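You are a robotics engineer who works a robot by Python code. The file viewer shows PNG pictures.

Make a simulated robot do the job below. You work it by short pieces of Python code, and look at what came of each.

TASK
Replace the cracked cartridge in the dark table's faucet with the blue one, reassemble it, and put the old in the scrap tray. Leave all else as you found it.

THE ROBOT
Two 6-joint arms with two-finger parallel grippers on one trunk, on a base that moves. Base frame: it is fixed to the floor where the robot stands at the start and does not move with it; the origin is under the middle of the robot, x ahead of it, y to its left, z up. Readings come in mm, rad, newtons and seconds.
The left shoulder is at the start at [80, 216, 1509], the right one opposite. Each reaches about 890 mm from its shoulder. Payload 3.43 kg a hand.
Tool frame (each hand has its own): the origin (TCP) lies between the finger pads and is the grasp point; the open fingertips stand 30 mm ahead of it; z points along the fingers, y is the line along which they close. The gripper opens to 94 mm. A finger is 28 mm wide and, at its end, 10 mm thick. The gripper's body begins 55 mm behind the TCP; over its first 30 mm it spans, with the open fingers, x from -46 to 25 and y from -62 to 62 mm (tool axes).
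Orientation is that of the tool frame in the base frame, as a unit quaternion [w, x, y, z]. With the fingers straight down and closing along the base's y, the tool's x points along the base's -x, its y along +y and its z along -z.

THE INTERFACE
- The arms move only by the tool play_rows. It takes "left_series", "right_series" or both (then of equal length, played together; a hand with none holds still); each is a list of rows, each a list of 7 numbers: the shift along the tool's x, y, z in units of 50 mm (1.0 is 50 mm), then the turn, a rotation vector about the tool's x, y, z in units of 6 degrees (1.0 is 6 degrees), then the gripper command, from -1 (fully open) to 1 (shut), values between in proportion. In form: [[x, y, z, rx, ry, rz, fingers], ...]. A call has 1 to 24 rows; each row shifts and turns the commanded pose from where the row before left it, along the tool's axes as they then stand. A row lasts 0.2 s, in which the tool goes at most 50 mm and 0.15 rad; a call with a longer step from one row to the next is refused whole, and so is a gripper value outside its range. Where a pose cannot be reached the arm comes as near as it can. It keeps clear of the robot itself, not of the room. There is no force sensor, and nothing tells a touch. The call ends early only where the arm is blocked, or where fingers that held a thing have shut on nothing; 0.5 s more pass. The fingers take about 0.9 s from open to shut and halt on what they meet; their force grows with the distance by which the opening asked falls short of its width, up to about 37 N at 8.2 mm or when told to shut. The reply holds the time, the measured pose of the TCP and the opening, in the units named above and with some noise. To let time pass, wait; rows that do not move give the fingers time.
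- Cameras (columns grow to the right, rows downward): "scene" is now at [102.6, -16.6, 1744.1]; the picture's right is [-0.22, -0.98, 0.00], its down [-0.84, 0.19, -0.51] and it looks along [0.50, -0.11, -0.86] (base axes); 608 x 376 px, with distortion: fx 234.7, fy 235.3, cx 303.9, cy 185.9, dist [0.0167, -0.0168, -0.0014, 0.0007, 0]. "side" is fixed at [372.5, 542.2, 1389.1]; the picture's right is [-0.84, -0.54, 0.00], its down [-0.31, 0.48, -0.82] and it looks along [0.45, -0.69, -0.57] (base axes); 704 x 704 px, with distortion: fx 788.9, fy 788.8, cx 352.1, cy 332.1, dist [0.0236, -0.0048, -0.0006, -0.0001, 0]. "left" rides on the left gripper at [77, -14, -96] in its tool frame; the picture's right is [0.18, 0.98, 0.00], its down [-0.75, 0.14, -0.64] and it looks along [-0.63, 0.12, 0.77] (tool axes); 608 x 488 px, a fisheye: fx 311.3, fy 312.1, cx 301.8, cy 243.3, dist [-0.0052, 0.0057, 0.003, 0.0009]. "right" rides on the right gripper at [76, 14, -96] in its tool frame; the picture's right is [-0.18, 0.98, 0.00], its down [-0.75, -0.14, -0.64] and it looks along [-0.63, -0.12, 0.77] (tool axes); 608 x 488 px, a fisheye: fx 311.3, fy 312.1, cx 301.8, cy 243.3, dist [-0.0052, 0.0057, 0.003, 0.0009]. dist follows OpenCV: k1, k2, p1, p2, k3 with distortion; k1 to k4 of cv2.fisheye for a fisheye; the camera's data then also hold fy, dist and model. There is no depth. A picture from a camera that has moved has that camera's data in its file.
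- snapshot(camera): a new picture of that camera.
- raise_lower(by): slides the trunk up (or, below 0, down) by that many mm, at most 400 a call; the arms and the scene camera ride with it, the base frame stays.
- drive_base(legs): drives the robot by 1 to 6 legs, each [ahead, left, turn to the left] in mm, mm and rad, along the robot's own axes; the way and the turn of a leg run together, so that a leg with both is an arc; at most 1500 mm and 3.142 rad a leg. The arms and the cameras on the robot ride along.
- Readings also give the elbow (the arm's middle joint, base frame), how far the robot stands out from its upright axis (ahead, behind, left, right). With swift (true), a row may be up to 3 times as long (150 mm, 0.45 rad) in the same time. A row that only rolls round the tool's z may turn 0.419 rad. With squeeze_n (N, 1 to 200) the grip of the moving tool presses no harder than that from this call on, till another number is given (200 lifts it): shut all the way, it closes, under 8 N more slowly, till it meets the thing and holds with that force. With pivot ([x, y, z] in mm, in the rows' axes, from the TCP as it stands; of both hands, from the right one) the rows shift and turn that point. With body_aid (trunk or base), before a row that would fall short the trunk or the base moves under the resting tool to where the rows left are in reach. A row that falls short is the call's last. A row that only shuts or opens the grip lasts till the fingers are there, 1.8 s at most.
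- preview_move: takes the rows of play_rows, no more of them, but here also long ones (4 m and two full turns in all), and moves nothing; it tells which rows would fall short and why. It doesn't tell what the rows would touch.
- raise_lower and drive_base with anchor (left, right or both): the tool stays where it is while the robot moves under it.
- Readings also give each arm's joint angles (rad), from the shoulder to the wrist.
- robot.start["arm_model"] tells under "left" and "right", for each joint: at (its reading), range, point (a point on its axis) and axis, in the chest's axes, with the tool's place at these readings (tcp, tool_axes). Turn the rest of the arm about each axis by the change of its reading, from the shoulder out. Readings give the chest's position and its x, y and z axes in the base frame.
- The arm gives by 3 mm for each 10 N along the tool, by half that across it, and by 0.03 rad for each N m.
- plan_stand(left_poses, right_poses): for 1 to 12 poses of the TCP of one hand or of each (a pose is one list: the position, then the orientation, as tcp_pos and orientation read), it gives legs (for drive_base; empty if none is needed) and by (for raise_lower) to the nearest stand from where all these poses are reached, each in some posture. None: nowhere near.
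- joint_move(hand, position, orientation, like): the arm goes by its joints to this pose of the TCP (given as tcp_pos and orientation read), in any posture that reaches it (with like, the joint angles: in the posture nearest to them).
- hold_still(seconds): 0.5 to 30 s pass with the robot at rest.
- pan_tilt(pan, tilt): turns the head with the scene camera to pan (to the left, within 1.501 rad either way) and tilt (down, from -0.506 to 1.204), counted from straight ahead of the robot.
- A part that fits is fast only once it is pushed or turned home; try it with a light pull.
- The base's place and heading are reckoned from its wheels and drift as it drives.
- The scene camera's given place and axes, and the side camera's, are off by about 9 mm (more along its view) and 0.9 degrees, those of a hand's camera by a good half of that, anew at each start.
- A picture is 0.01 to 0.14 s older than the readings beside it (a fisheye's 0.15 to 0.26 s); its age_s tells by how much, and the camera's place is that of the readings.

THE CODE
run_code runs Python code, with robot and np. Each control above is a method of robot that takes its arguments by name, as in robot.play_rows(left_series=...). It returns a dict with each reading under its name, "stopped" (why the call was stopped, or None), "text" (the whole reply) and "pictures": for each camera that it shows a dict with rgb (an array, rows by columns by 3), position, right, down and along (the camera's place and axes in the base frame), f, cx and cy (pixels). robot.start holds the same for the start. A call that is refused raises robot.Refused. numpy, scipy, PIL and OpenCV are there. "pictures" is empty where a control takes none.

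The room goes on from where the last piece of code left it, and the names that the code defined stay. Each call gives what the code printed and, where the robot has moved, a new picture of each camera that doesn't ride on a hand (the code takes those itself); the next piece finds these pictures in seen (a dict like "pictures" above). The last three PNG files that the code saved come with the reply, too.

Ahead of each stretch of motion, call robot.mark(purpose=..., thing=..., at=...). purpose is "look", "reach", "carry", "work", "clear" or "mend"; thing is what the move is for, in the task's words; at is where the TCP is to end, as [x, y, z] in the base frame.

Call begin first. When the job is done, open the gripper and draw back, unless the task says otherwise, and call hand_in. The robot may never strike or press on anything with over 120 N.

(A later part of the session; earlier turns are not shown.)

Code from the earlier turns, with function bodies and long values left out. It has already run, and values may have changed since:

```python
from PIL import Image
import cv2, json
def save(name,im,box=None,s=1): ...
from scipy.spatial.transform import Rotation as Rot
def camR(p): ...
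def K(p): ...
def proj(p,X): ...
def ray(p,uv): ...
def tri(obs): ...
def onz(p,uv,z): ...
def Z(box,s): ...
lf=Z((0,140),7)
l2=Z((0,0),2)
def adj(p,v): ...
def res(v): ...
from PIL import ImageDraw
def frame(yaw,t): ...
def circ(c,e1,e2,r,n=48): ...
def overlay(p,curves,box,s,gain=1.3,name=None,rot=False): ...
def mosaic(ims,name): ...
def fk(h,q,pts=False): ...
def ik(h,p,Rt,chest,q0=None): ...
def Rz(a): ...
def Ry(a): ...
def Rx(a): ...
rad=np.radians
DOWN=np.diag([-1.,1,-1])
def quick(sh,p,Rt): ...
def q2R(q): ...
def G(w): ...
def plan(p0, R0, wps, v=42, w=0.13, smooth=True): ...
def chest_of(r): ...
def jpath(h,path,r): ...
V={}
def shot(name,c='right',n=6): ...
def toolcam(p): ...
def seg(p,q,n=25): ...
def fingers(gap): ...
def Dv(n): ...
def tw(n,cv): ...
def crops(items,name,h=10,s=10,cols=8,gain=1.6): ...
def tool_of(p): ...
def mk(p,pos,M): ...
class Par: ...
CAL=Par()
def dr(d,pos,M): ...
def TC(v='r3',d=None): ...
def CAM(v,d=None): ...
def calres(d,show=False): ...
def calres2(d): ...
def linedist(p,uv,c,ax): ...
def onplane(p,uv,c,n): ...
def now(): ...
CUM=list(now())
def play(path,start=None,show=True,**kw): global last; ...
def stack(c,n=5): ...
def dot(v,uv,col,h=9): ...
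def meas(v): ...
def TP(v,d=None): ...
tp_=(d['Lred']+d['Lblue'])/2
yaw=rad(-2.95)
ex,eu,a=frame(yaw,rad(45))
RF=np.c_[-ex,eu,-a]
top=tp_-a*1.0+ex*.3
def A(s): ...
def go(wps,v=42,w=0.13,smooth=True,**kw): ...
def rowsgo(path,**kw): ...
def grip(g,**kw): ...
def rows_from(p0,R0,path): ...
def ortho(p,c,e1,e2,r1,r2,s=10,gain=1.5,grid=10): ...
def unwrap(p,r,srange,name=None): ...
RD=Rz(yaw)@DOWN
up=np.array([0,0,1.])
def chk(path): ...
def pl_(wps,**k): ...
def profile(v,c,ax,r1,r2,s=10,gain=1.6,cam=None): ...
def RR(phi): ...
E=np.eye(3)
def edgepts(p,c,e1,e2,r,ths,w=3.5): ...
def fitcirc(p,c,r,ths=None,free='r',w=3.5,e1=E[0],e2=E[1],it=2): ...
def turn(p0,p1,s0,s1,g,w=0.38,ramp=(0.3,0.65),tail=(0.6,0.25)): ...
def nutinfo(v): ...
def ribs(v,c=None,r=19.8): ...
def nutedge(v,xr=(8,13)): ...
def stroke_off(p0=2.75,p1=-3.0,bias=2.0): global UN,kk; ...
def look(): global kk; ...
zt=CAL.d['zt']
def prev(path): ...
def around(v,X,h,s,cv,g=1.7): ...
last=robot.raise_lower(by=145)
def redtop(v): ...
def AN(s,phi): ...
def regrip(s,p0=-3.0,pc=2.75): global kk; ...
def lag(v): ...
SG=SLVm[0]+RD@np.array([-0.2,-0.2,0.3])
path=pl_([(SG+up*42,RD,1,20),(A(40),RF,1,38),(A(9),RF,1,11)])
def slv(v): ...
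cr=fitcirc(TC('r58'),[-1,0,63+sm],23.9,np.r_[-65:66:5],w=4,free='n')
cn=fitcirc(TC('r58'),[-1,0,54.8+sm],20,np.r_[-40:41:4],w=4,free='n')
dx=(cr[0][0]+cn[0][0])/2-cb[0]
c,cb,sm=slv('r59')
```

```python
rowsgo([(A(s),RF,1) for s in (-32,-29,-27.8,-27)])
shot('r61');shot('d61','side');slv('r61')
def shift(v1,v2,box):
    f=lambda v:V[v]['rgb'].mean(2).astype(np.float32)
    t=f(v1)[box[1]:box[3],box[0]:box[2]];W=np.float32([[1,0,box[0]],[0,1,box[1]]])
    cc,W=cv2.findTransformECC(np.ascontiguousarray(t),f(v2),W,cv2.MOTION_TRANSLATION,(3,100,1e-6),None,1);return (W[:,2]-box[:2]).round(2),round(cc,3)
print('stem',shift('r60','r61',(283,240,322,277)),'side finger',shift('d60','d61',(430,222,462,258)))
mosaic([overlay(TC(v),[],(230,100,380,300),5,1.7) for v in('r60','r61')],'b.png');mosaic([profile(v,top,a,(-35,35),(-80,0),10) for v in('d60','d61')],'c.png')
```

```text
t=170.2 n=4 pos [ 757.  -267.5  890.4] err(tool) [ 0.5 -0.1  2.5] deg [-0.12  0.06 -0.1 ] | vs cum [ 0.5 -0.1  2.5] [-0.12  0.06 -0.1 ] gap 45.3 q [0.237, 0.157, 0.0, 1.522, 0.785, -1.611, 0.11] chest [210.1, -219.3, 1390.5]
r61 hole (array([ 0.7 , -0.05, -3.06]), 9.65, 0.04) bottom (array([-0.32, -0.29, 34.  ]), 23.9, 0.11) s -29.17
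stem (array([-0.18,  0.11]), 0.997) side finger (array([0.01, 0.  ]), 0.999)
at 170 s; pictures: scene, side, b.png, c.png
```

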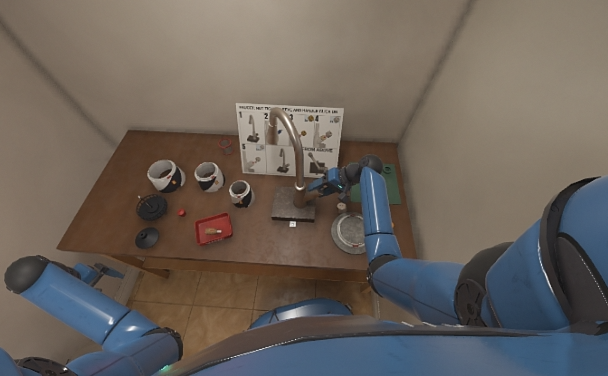

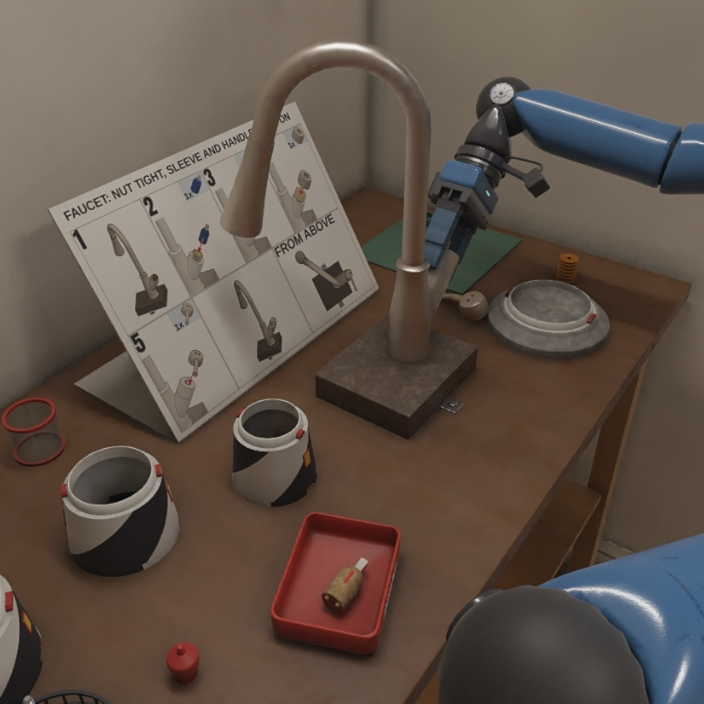

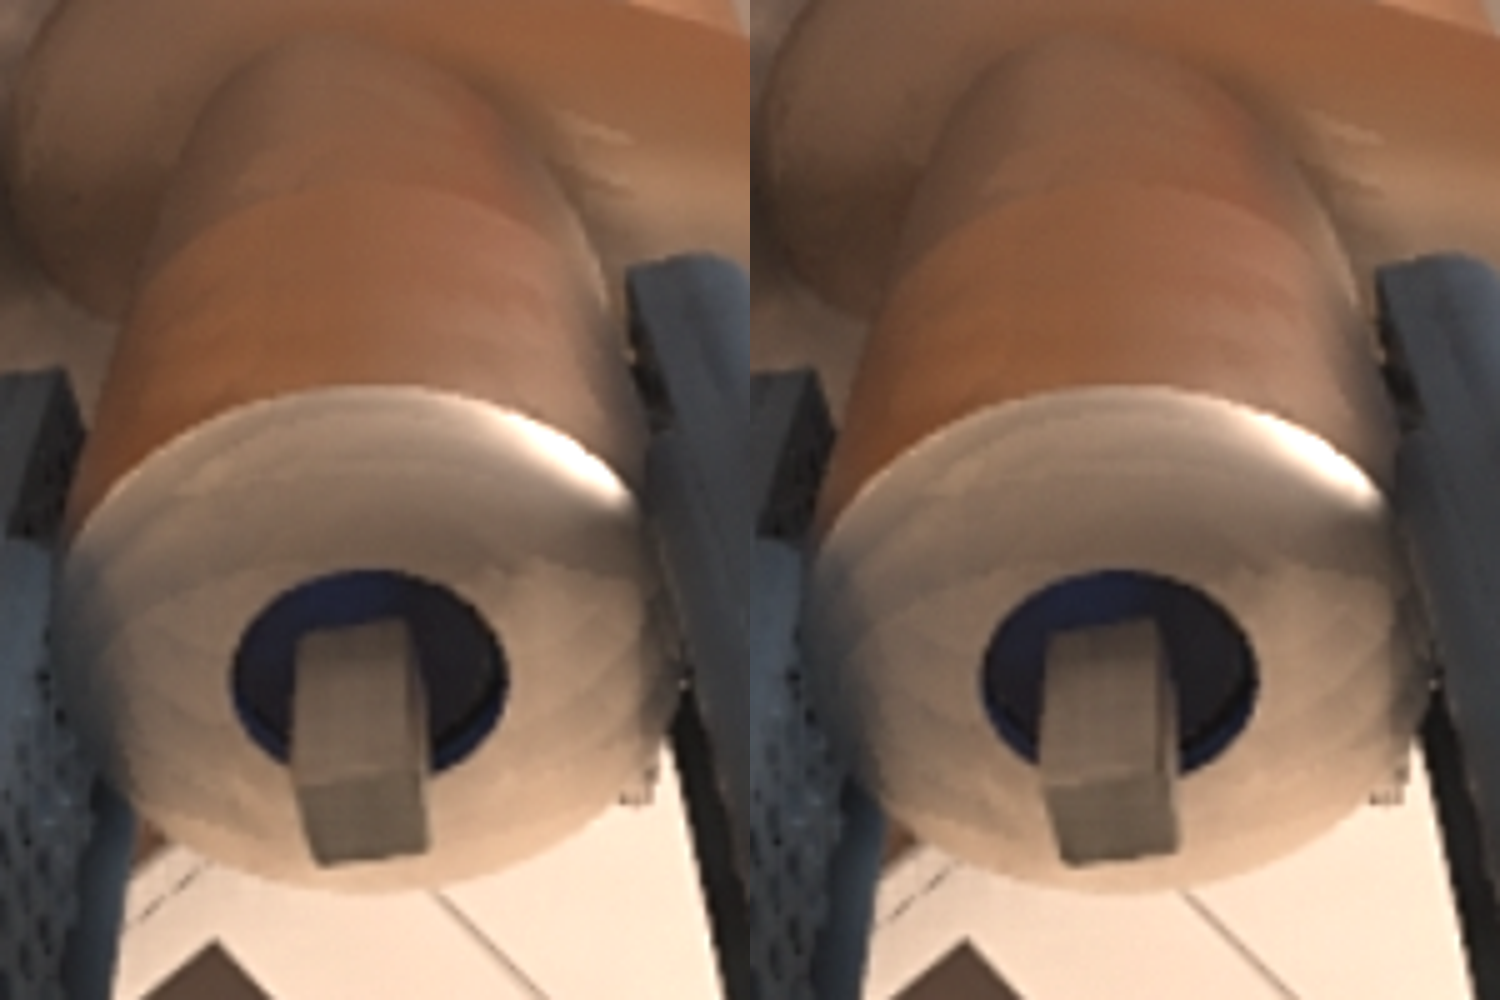

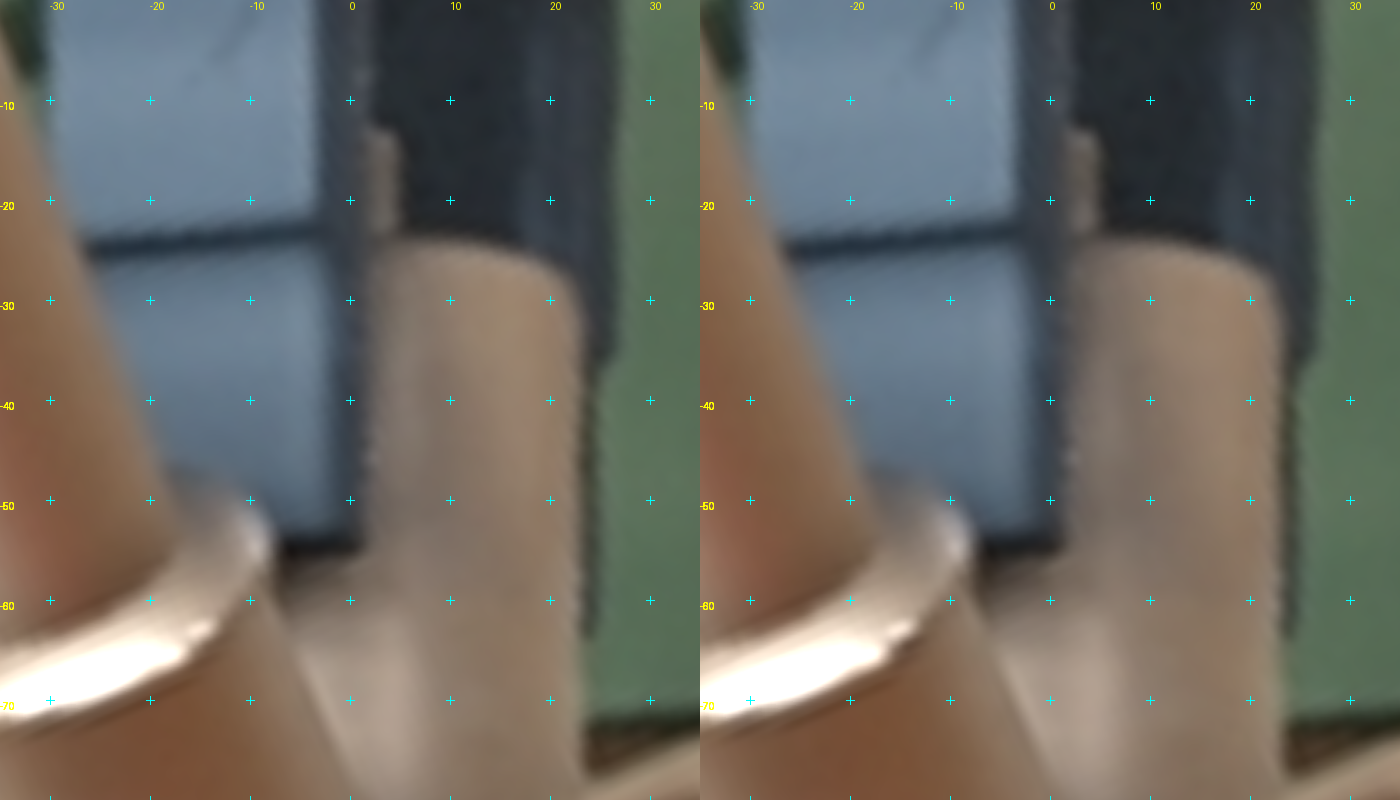

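```python
rowsgo([(A(-26),RF,1),(A(-26),RF,1)])
shot('r62');shot('d62','side')
print('stem',shift('r60','r62',(283,240,322,277)),'side finger',shift('d60','d62',(430,222,462,258)))
print('handle moved?',shift('d7','d62',(455,292,492,325)),'plate',shift('d3','d62',(495,285,612,356)))
z7=Z((20,80),7);z11=Z((430,270),11)
HO={'red':[('r7',dot('r7',z7(554,734),'red',6)),('r14',dot('r14',l2(989,440),'red',5)),('d7',z11(435,278))],'blue':[('r7',dot('r7',z7(606,673),'blue',6)),('r14',dot('r14',l2(973,420),'blue',5)),('d7',z11(394,343))]}
# refine the two hand views on the faucet's base and the mat
it=[(v,n,proj(CAM(v),CAL.d['L'+n])[0]) for v,ns in [('r7',['matNL','screw','baseTNR','baseBNR','baseTNL','baseTFR']),('r14',['matNL','baseTNR','baseTFR','baseTFL'])] for n in ns]
crops(it,'a.png',h=9,cols=6)
HR,HB=[tri([(CAM(v),uv) for v,uv in HO[k]]) for k in('red','blue')];print(HR,HB)
mosaic([overlay(CAM('r14'),[],(460,135,580,260),7,1.6),overlay(CAM('r23'),[],(450,0,590,160),5.5,1.8)],'b.png')
```

```text
t=170.6 n=2 pos [ 757.  -267.5  890.4] err(tool) [ 0.5 -0.1  3.5] deg [-0.12  0.06 -0.1 ] | vs cum [ 0.5 -0.1  3.5] [-0.12  0.06 -0.1 ] gap 45.3 q [0.237, 0.157, 0.0, 1.522, 0.785, -1.613, 0.11] chest [210.4, -219.0, 1390.5]
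stem (array([-0.04,  0.08]), 0.998) side finger (array([0., 0.]), 0.998)
handle moved? (array([0.76, 0.58]), 0.933) plate (array([-0.02,  0.1 ]), 0.978)
(array([ 751.12 , -364.805,  771.294]), [4.4, 0.4, 4.3]) (array([ 751.655, -355.42 ,  765.382]), [5.5, 0.8, 4.9])
at 171 s; pictures: scene, side, a.png, b.png
```

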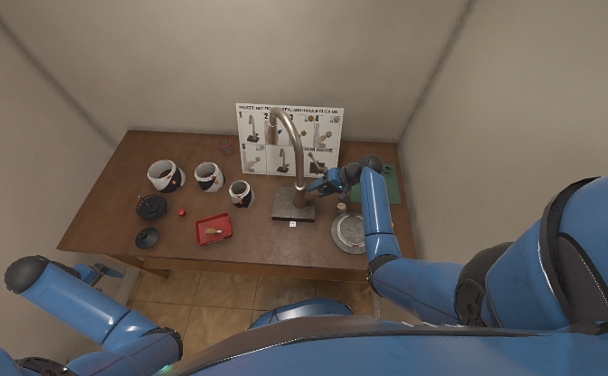

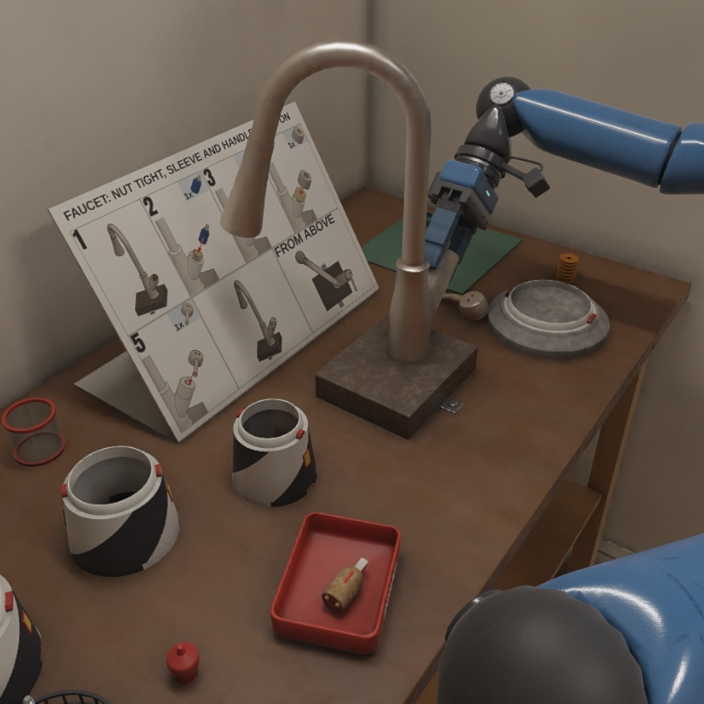

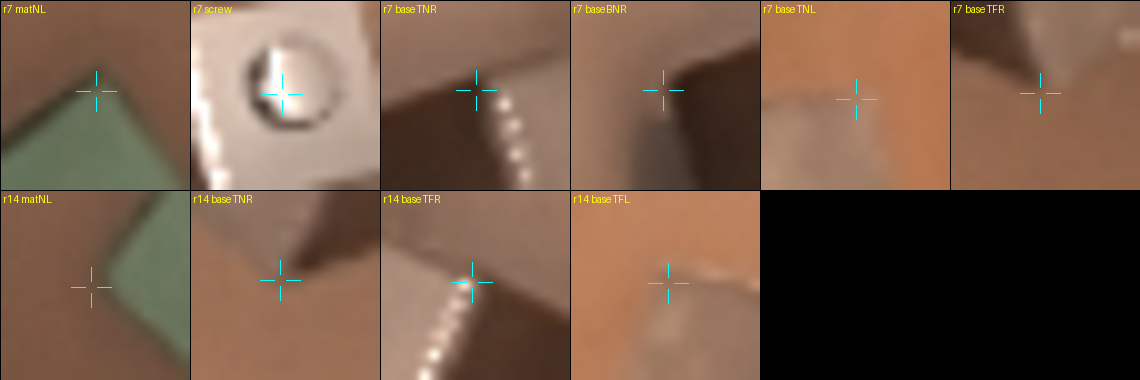

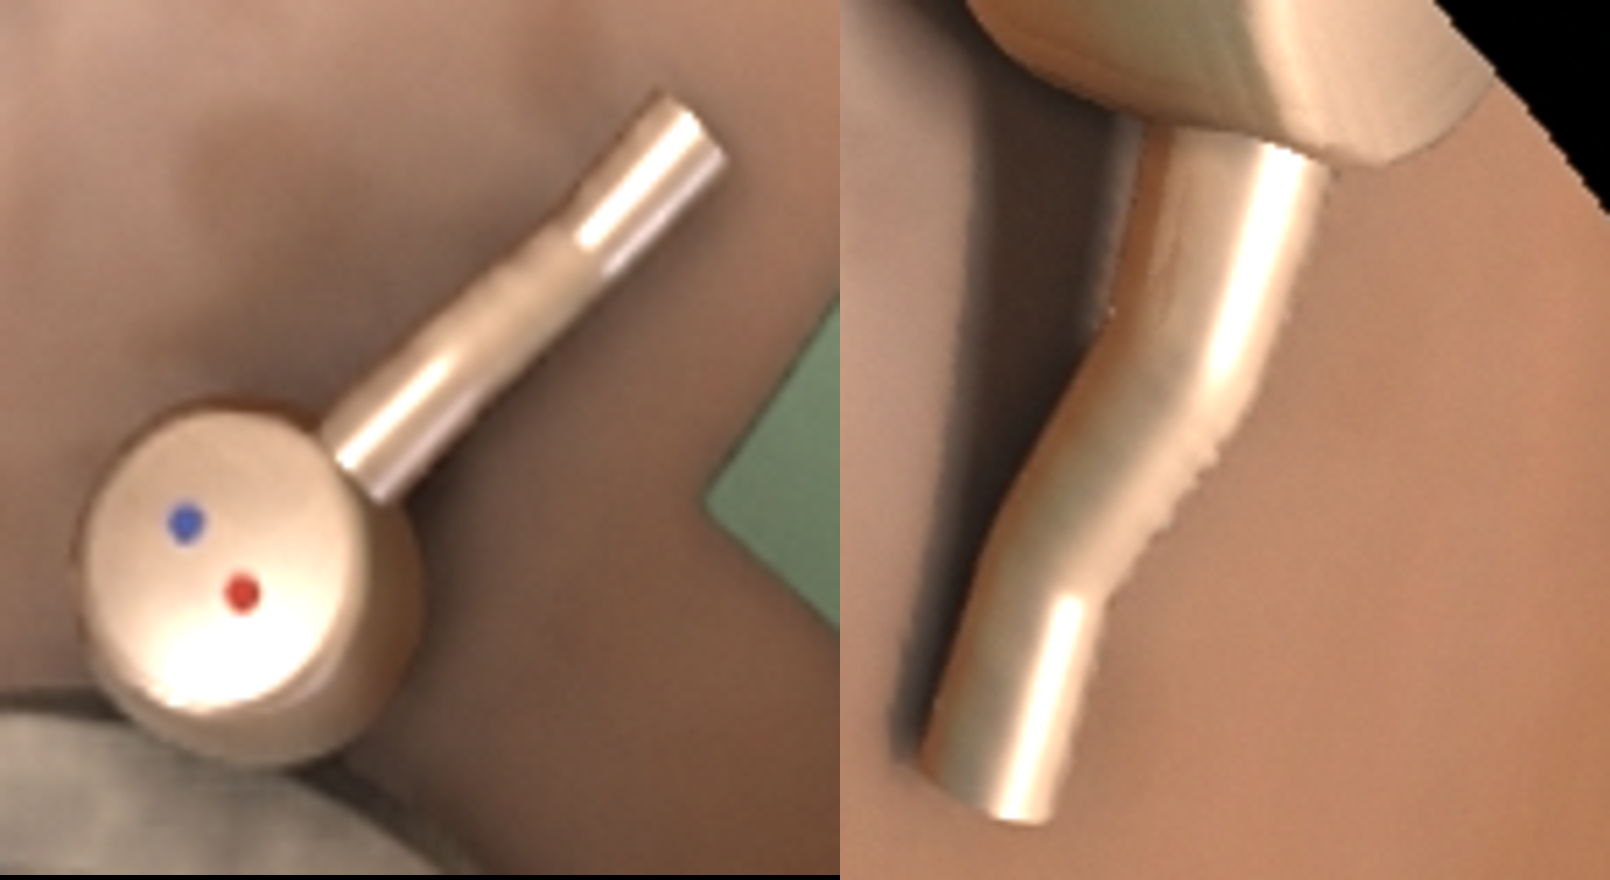

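```python
Hc=np.array([750,-360,768.])
views=['r7','r25','r41','r55','r57','r14','r44','r51','rT0','rT1']
ims=[];ORG={}
for v in views:
    u=proj(CAM(v),Hc+[25,0,-10])[0].round().astype(int);ORG[v]=(u[0]-65,u[1]-65)
    im=overlay(CAM(v),[],(u[0]-65,u[1]-65,u[0]+65,u[1]+65),2.5,1.6);ImageDraw.Draw(im).text((3,3),v,fill='yellow');ims.append(im)
m=Image.new('RGB',(325*5,650))
for i,im in enumerate(ims): m.paste(im,((i%5)*325,(i//5)*325))
m.save('a.png')
mosaic([overlay(CAM(v),[],(435,275,505,335),7.5,1.6) for v in('d7','d14','d55')],'b.png')
def finddot(v,col,X,h=22):
    u=proj(CAM(v),X)[0].round().astype(int);u0,v0=max(u[0]-h,0),max(u[1]-h,0);w=V[v]['rgb'][v0:u[1]+h,u0:u[0]+h]
    if w.size==0: return None
    f=(w[...,0]/(w[...,1]+8)) if col=='red' else (w[...,2]/(w[...,0]+8))
    f=cv2.GaussianBlur(f,(0,0),1.2)-cv2.GaussianBlur(f,(0,0),5);j,i=np.unravel_index(f.argmax(),f.shape)
    yy,xx=np.mgrid[:f.shape[0],:f.shape[1]];mm=np.clip(f-f.max()*.4,0,None)*(np.hypot(xx-i,yy-j)<7)
    return np.array([u0+(xx*mm).sum()/mm.sum(),v0+(yy*mm).sum()/mm.sum()])
it=[]
for col,X in(('red',HR[0]),('blue',HB[0])):
    for v in ['r7','r41','r55','r14','r44','r51','rT0','d55']:
        uv=finddot(v,col,X,10 if v[0]=='d' else 22)
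        it.append((v,col,uv if uv is not None else np.zeros(2)))
crops(it,'c.png',h=9)
```

```text
at 171 s; pictures: a.png, b.png, c.png
```

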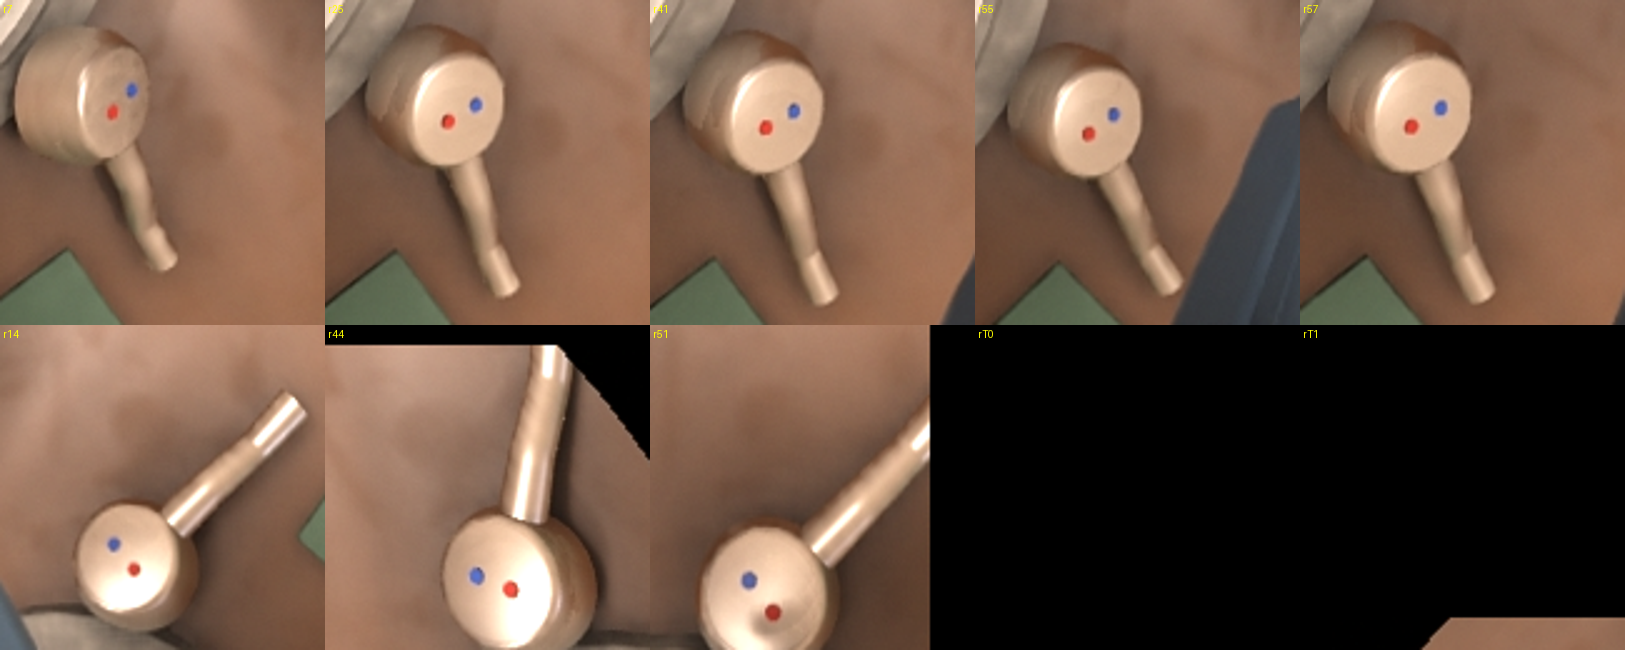

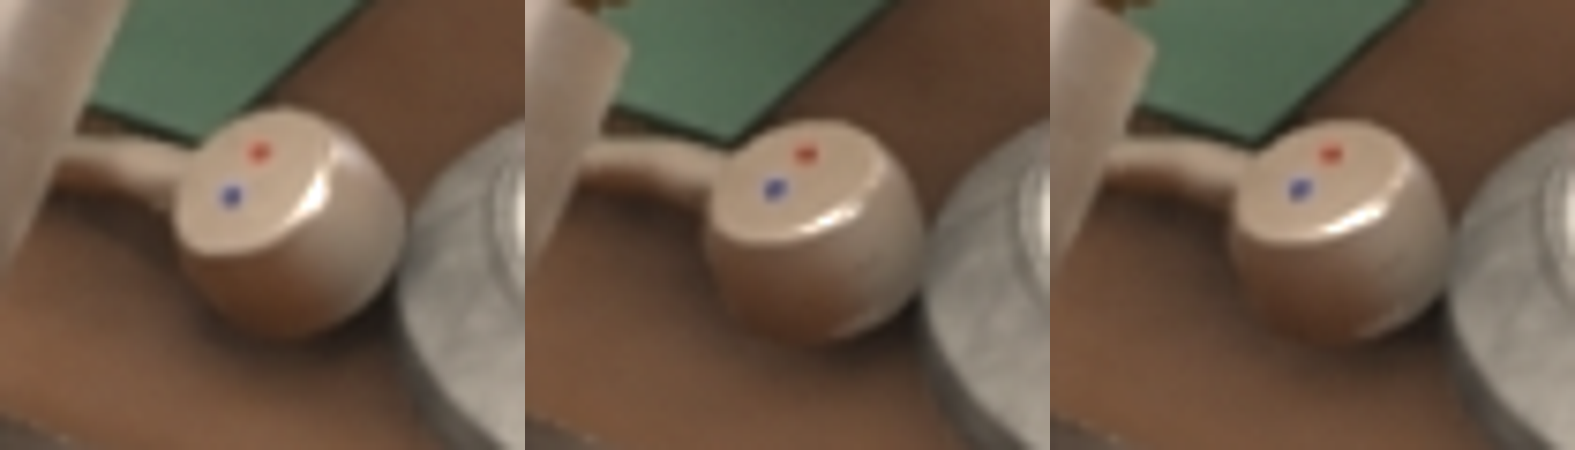

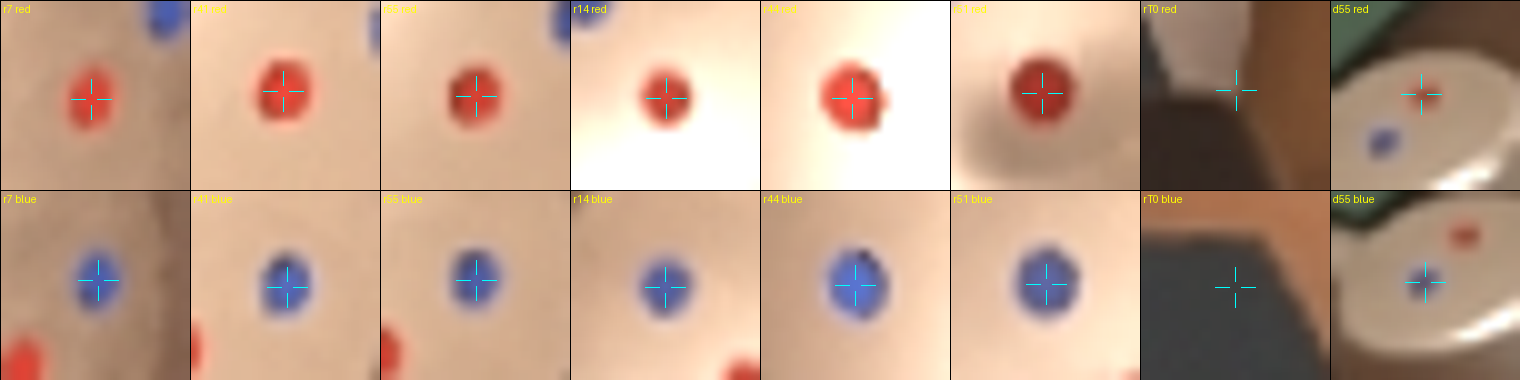

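```python
vs=['r41','r55','r14','r44','r51','d55']
DO={(v,c):uv for v,c,uv in it}
HR,HB=[tri([(CAM(v),DO[v,c]) for v in vs]) for c in('red','blue')];print(HR,HB,np.linalg.norm(HR[0]-HB[0]))
def mo(v,x,y):
    i=views.index(v);return Z(ORG[v],2.5)(x-(i%5)*325,y-(i//5)*325)
tipobs=[('r14',Z((460,135),7)(695,123)),('r23',Z((450,0),5.5)(985-840,790)),('r41',mo('r41',826,296)),('r12',l2(1183,287))]
TIP=tri([(CAM(v),uv) for v,uv in tipobs]);print(TIP)
tip0=tri([(CAM('r3'),Z((220,20),7)(195,105)),(CAM('r2'),Z((140,50),8)(217,100)),(CAM('d4'),Z((390,170),7)(778,607)),(CAM('l0'),lf(243,455)),(CAM('r4'),l2(526,29))]);print(tip0)
tipH=RF.T@(tip0[0]-tp_);print('tip in handle frame',tipH)
HPar=Par();HPar.d.update(p=(HR[0]+HB[0])/2,r=Rot.from_matrix(Ry(.25)@Rz(np.pi-.1)@DOWN).as_rotvec())
allv=sorted(set(vs+[v for v,_ in tipobs]));CC={v:CAM(v) for v in allv}
for v in allv: HPar.d['n'+v]=np.zeros(3)
def hres(d):
    Rh=Rot.from_rotvec(d['r']).as_matrix();r=[]
    for v in vs:
        for c,s in(('red',1),('blue',-1)): r+=list((proj(CC[v],d['p']+d['n'+v]+Rh@[0,5.03*s,0])[0]-DO[v,c])/.15)
    for v,uv in tipobs: r+=list((proj(CC[v],d['p']+d['n'+v]+Rh@[tipH[0],0,tipH[2]])[0]-uv)/.8)
    for v in allv: r+=list(d['n'+v]/.8)
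    return np.array(r)
print(HPar.fit(hres));HP=HPar.d['p'];RH=Rot.from_rotvec(HPar.d['r']).as_matrix();print(HP,RH,np.degrees(np.arccos(-RH[2,2])))
def hcurves(p,R): return [circ(p+R[:,2]*z,R[:,0],R[:,1],r) for z,r in[(1,16.5),(5,19),(27,21.5)]]+[seg(p+R@[20,0,10],p+R@[tipH[0],0,tipH[2]])]
mosaic([around(v,HP+[15,0,-10],h,s,hcurves(HP,RH)) for v,h,s in[('r41',65,4.2),('r14',65,4.2),('d55',30,9)]],'a.png')
print('lowest of cap',hcurves(HP,RH)[2][:,2].min(),zt)
q0=np.array(last['right_joint angles']);q0[6]=-2.9;print(ik('right',HP,RH,chest_of(last),q0))
```

```text
(array([ 750.971, -365.227,  774.014]), [0.8, 1.1, 1.0, 1.7, 3.9, 1.2]) (array([ 752.807, -355.803,  770.503]), [0.8, 1.3, 1.0, 1.6, 3.8, 1.2]) 10.223027015677646
(array([ 818.913, -382.913,  747.08 ]), [2.5, 1.4, 2.4, 3.4])
(array([ 682.159, -275.661,  902.174]), [0.2, 0.3, 0.9, 1.1, 1.1])
tip in handle frame [74.54  -0.289 13.637]
38.488311231920164
[ 751.299 -360.272  772.565] [[ 0.951 -0.195 -0.24 ]
 [-0.256 -0.933 -0.255]
 [-0.174  0.303 -0.937]] 20.479082950029273
lowest of cap 739.7492414353493 739.420309264219
(array([ 0.016,  0.389,  0.   ,  0.964, -0.198, -1.651, -2.675]), np.float64(3.9065165766448345e-13), array([[ 337.875, -410.06 , 1492.711],
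       [ 337.845, -410.154, 1390.811],
       [ 378.114, -401.258, 1290.226],
       [ 505.529, -373.24 , 1069.497],
       [ 594.667, -353.616, 1011.407],
       [ 800.497, -308.05 ,  964.59 ],
       [ 783.688, -325.88 ,  899.019]]))
at 171 s; pictures: a.png
```

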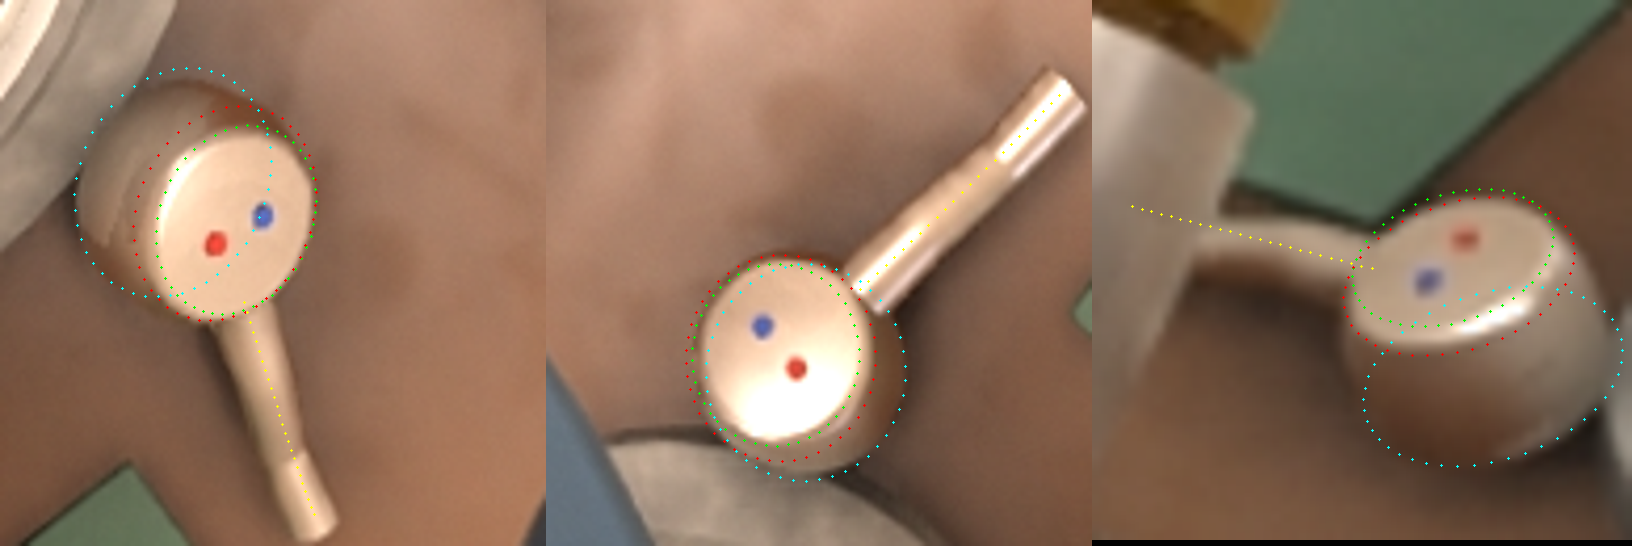

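```python
mosaic([profile('d3',top,a,(-30,80),(-45,10),14)],'a.png')
mosaic([ortho(CAM('l0'),top,-ex,a,(-30,80),(-45,10),14,1.4)],'b.png')
mosaic([ortho(CAM(v),np.array([0,0,zt+8]),-E[1],E[0],(300,450),(680,840),5,1.6) for v in('r41','r14')],'c.png')
```

```text
at 171 s; pictures: a.png, b.png, c.png
```

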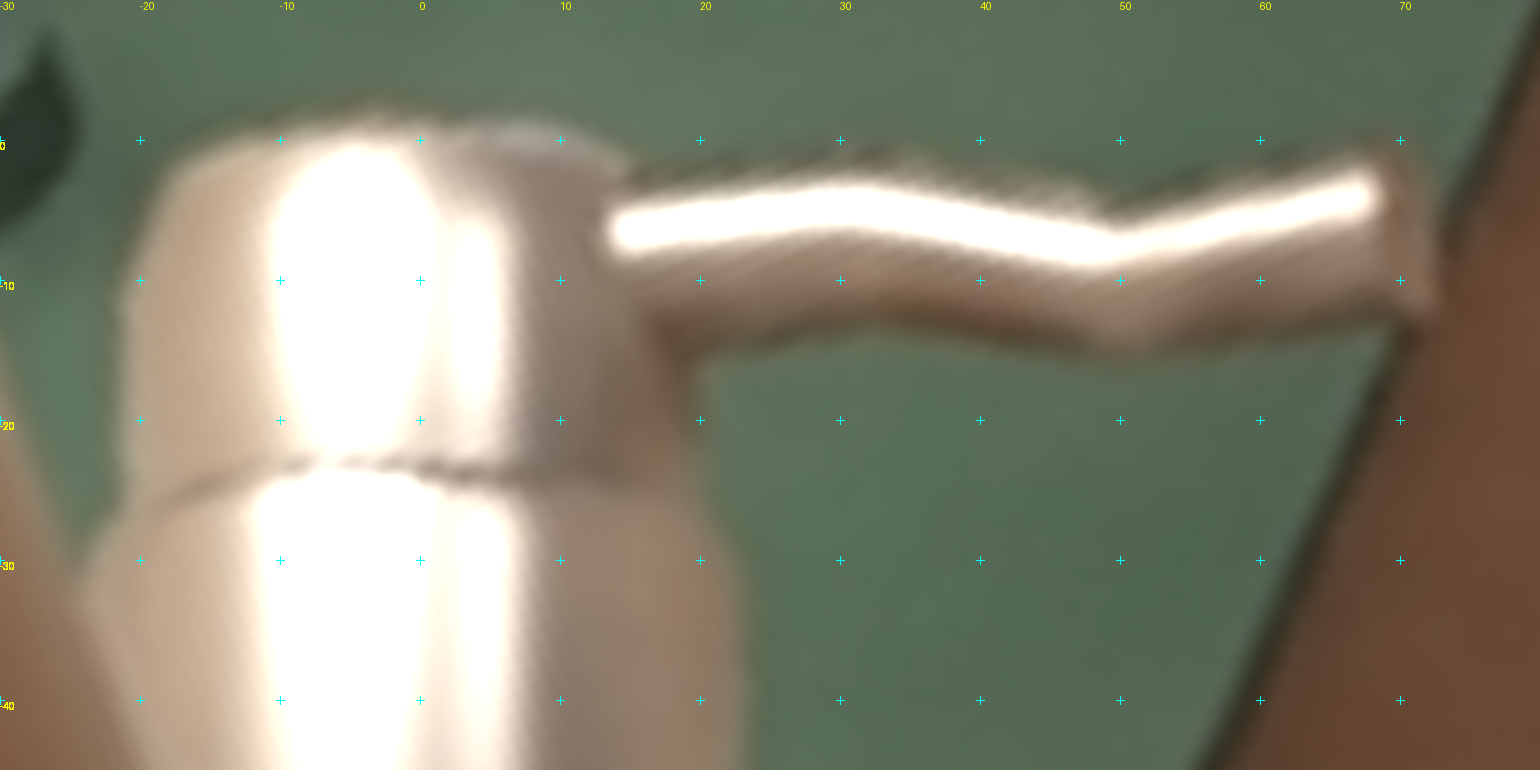

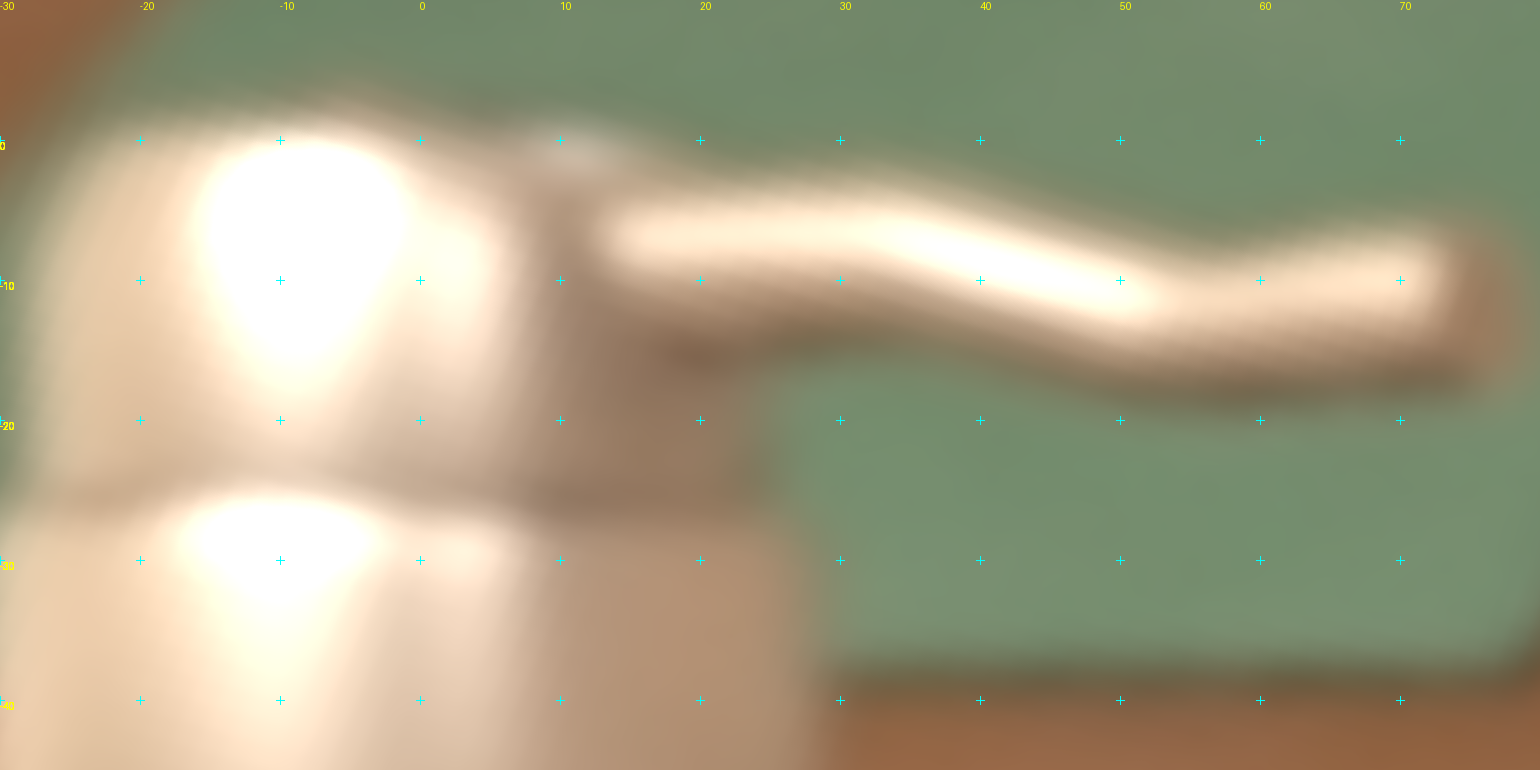

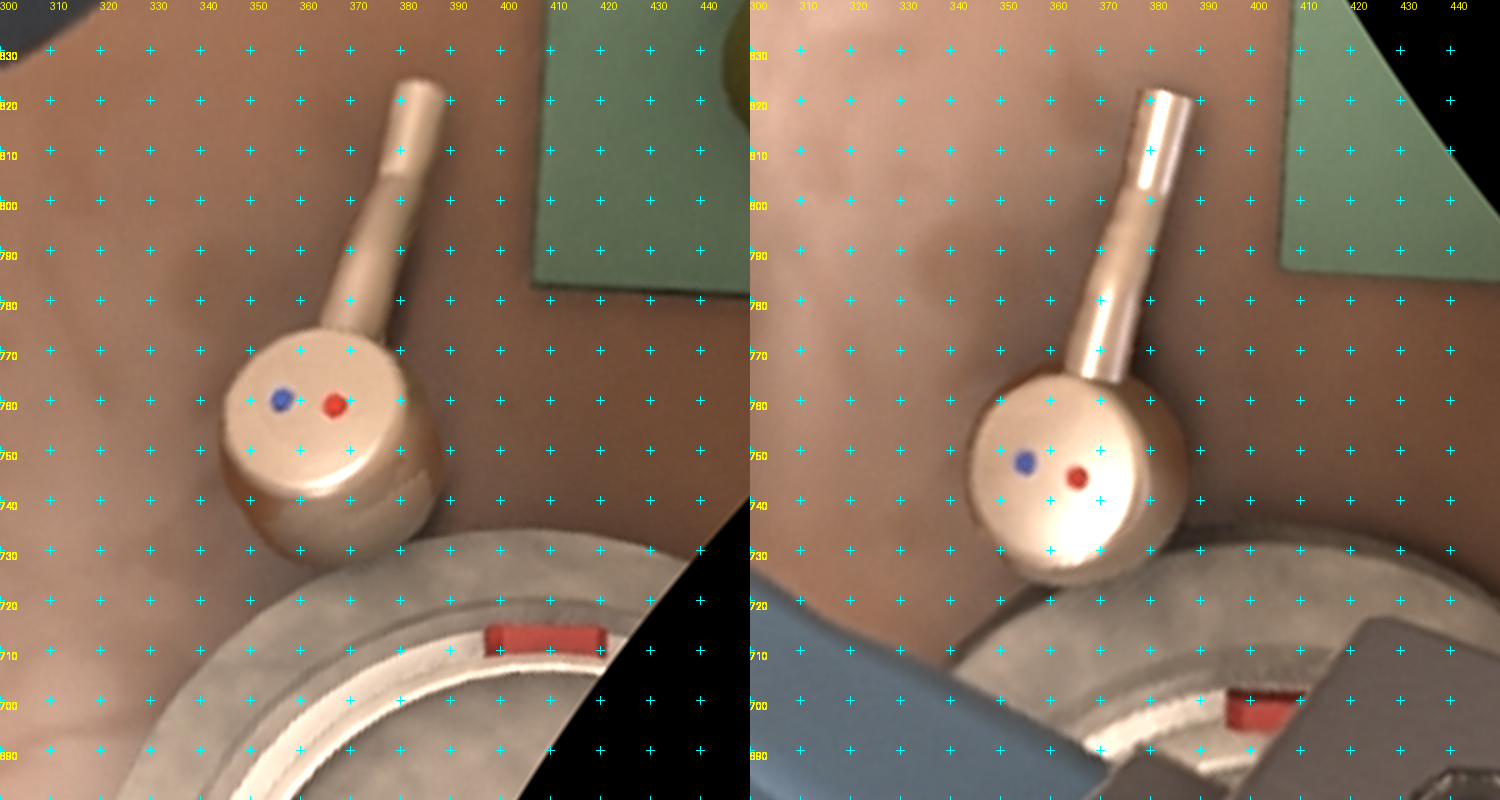

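```python
def boxpts(x,y,z,n=(4,6,4)): return np.array(np.meshgrid(np.linspace(*x,n[0]),np.linspace(*y,n[1]),np.linspace(*z,n[2]))).reshape(3,-1).T
def gpts(gap):
    P_=[boxpts((-46,25),(-52,52),(-125,-55),(6,9,6)),boxpts((62,100),(-5,33),(-122,-82)),boxpts((-35,35),(-35,35),(-240,-125))]
    for s in(-1,1): P_+=[boxpts((-14,14),(s*gap/2,s*(gap/2+11)),(5,30),(4,2,4)),boxpts((-14,14),(s*gap/2,s*(gap/2+17)),(-55,6),(4,2,7))]
    return np.vstack(P_)
PIPE=A(-133.4)
def cyl(X,c,ax,s0,s1,r):
    s=(X-c)@ax;rr=np.linalg.norm(X-c-np.outer(s,ax),axis=1);return np.hypot(np.clip(rr-r,0,None),np.clip(np.maximum(s0-s,s-s1),0,None))
def clear(path,gap,extra=None):
    out=[]
    for p,R__,g in path:
        Q=gpts(gap) if extra is None else np.vstack([gpts(gap),extra]);X=p+Q@R__.T
        out.append(min(cyl(X,top,a,-133,-26,24).min(),cyl(X,top,a,-30,-13,6).min(),cyl(X,PIPE,up,-45,92,26).min(),cyl(X,PIPE,up,90,330,14).min()))
    return np.round(out)
LV=HP+RH@[46,0,10.5];az=np.arctan2(RH[1,0],RH[0,0]);print(LV,np.degrees(az))
RL=Rz(np.pi+az)@DOWN;LG=np.r_[LV[:2],775.]
def RTilt(t,phi):
    e_,u_,a_=frame(yaw,rad(t));return np.c_[-e_,u_,-a_]@Rz(phi)
phiL=-(np.pi+az-yaw);print(phiL,np.abs(RTilt(0,phiL)-RL).max())
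p1=[(A(-29),RF,1),(A(-29),RF,G(55))]+[(A(s),RF,G(55)) for s in(-23,-9,8,22,32)]
p2=plan(A(32),RF,[(np.array([768,-375,925.]),RTilt(30,-1.0),G(26)),(np.array([788,-392,860.]),RTilt(8,-2.2),G(26)),(LG+up*36,RL,G(26))],w=.146)
print(clear(p2,55));chk(p1+p2)
```

```text
[ 792.525 -374.703  754.721] -15.044032603828976
-2.9305119648094347 5.551115123125783e-17
[25. 24. 26. 29. 33. 38. 45. 52. 57. 62. 68. 74. 82. 87. 81. 73. 62. 49. 38. 30. 27. 26.]
n 29 wrist -1.88 roll -2.8 0.13 elbow q 1.28 err 0.0 elbow z 1038.0
at 171 s; pictures: none, as the robot has not moved
```

```python
robot.mark(purpose='clear',thing='faucet sleeve',at=A(32).tolist())
rowsgo(p1);shot('r63');shot('d63','side')
robot.mark(purpose='mend',thing='faucet handle',at=LG.tolist())
rowsgo(p2);shot('r64');shot('d64','side')
overlay(CAM('r64'),hcurves(HP,RH),(190,60,420,320),4.5,1.7,'a.png')
mosaic([profile(v,top,a,(-35,35),(-80,0),10) for v in('d7','d63')],'b.png')
mosaic([overlay(TC(v),[],(240,90,370,220),6,1.6) for v in('r8','r63')],'c.png')
```

```text
t=172.9 n=7 pos [ 756.  -308.4  934.2] err(tool) [-0.6  1.9  1.6] deg [-0.01  0.01 -0.03] | vs cum [-0.6  1.9  1.6] [-0.01  0.01 -0.03] gap 54.4 q [0.337, 0.166, 0.0, 1.644, 0.805, -1.775, 0.136] chest [209.4, -220.7, 1390.3]
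t=177.8 n=22 pos [ 795.7 -375.8  809.3] err(tool) [3.3 0.2 1.7] deg [-0.28 -0.09  0.15] | vs cum [3.3 0.2 1.7] [-0.28 -0.09  0.15] gap 25.4 q [0.154, 0.298, 0.0, 1.262, -0.002, -1.564, -2.796] chest [209.4, -220.5, 1390.4]
at 178 s; pictures: scene, side, a.png, b.png, c.png
```

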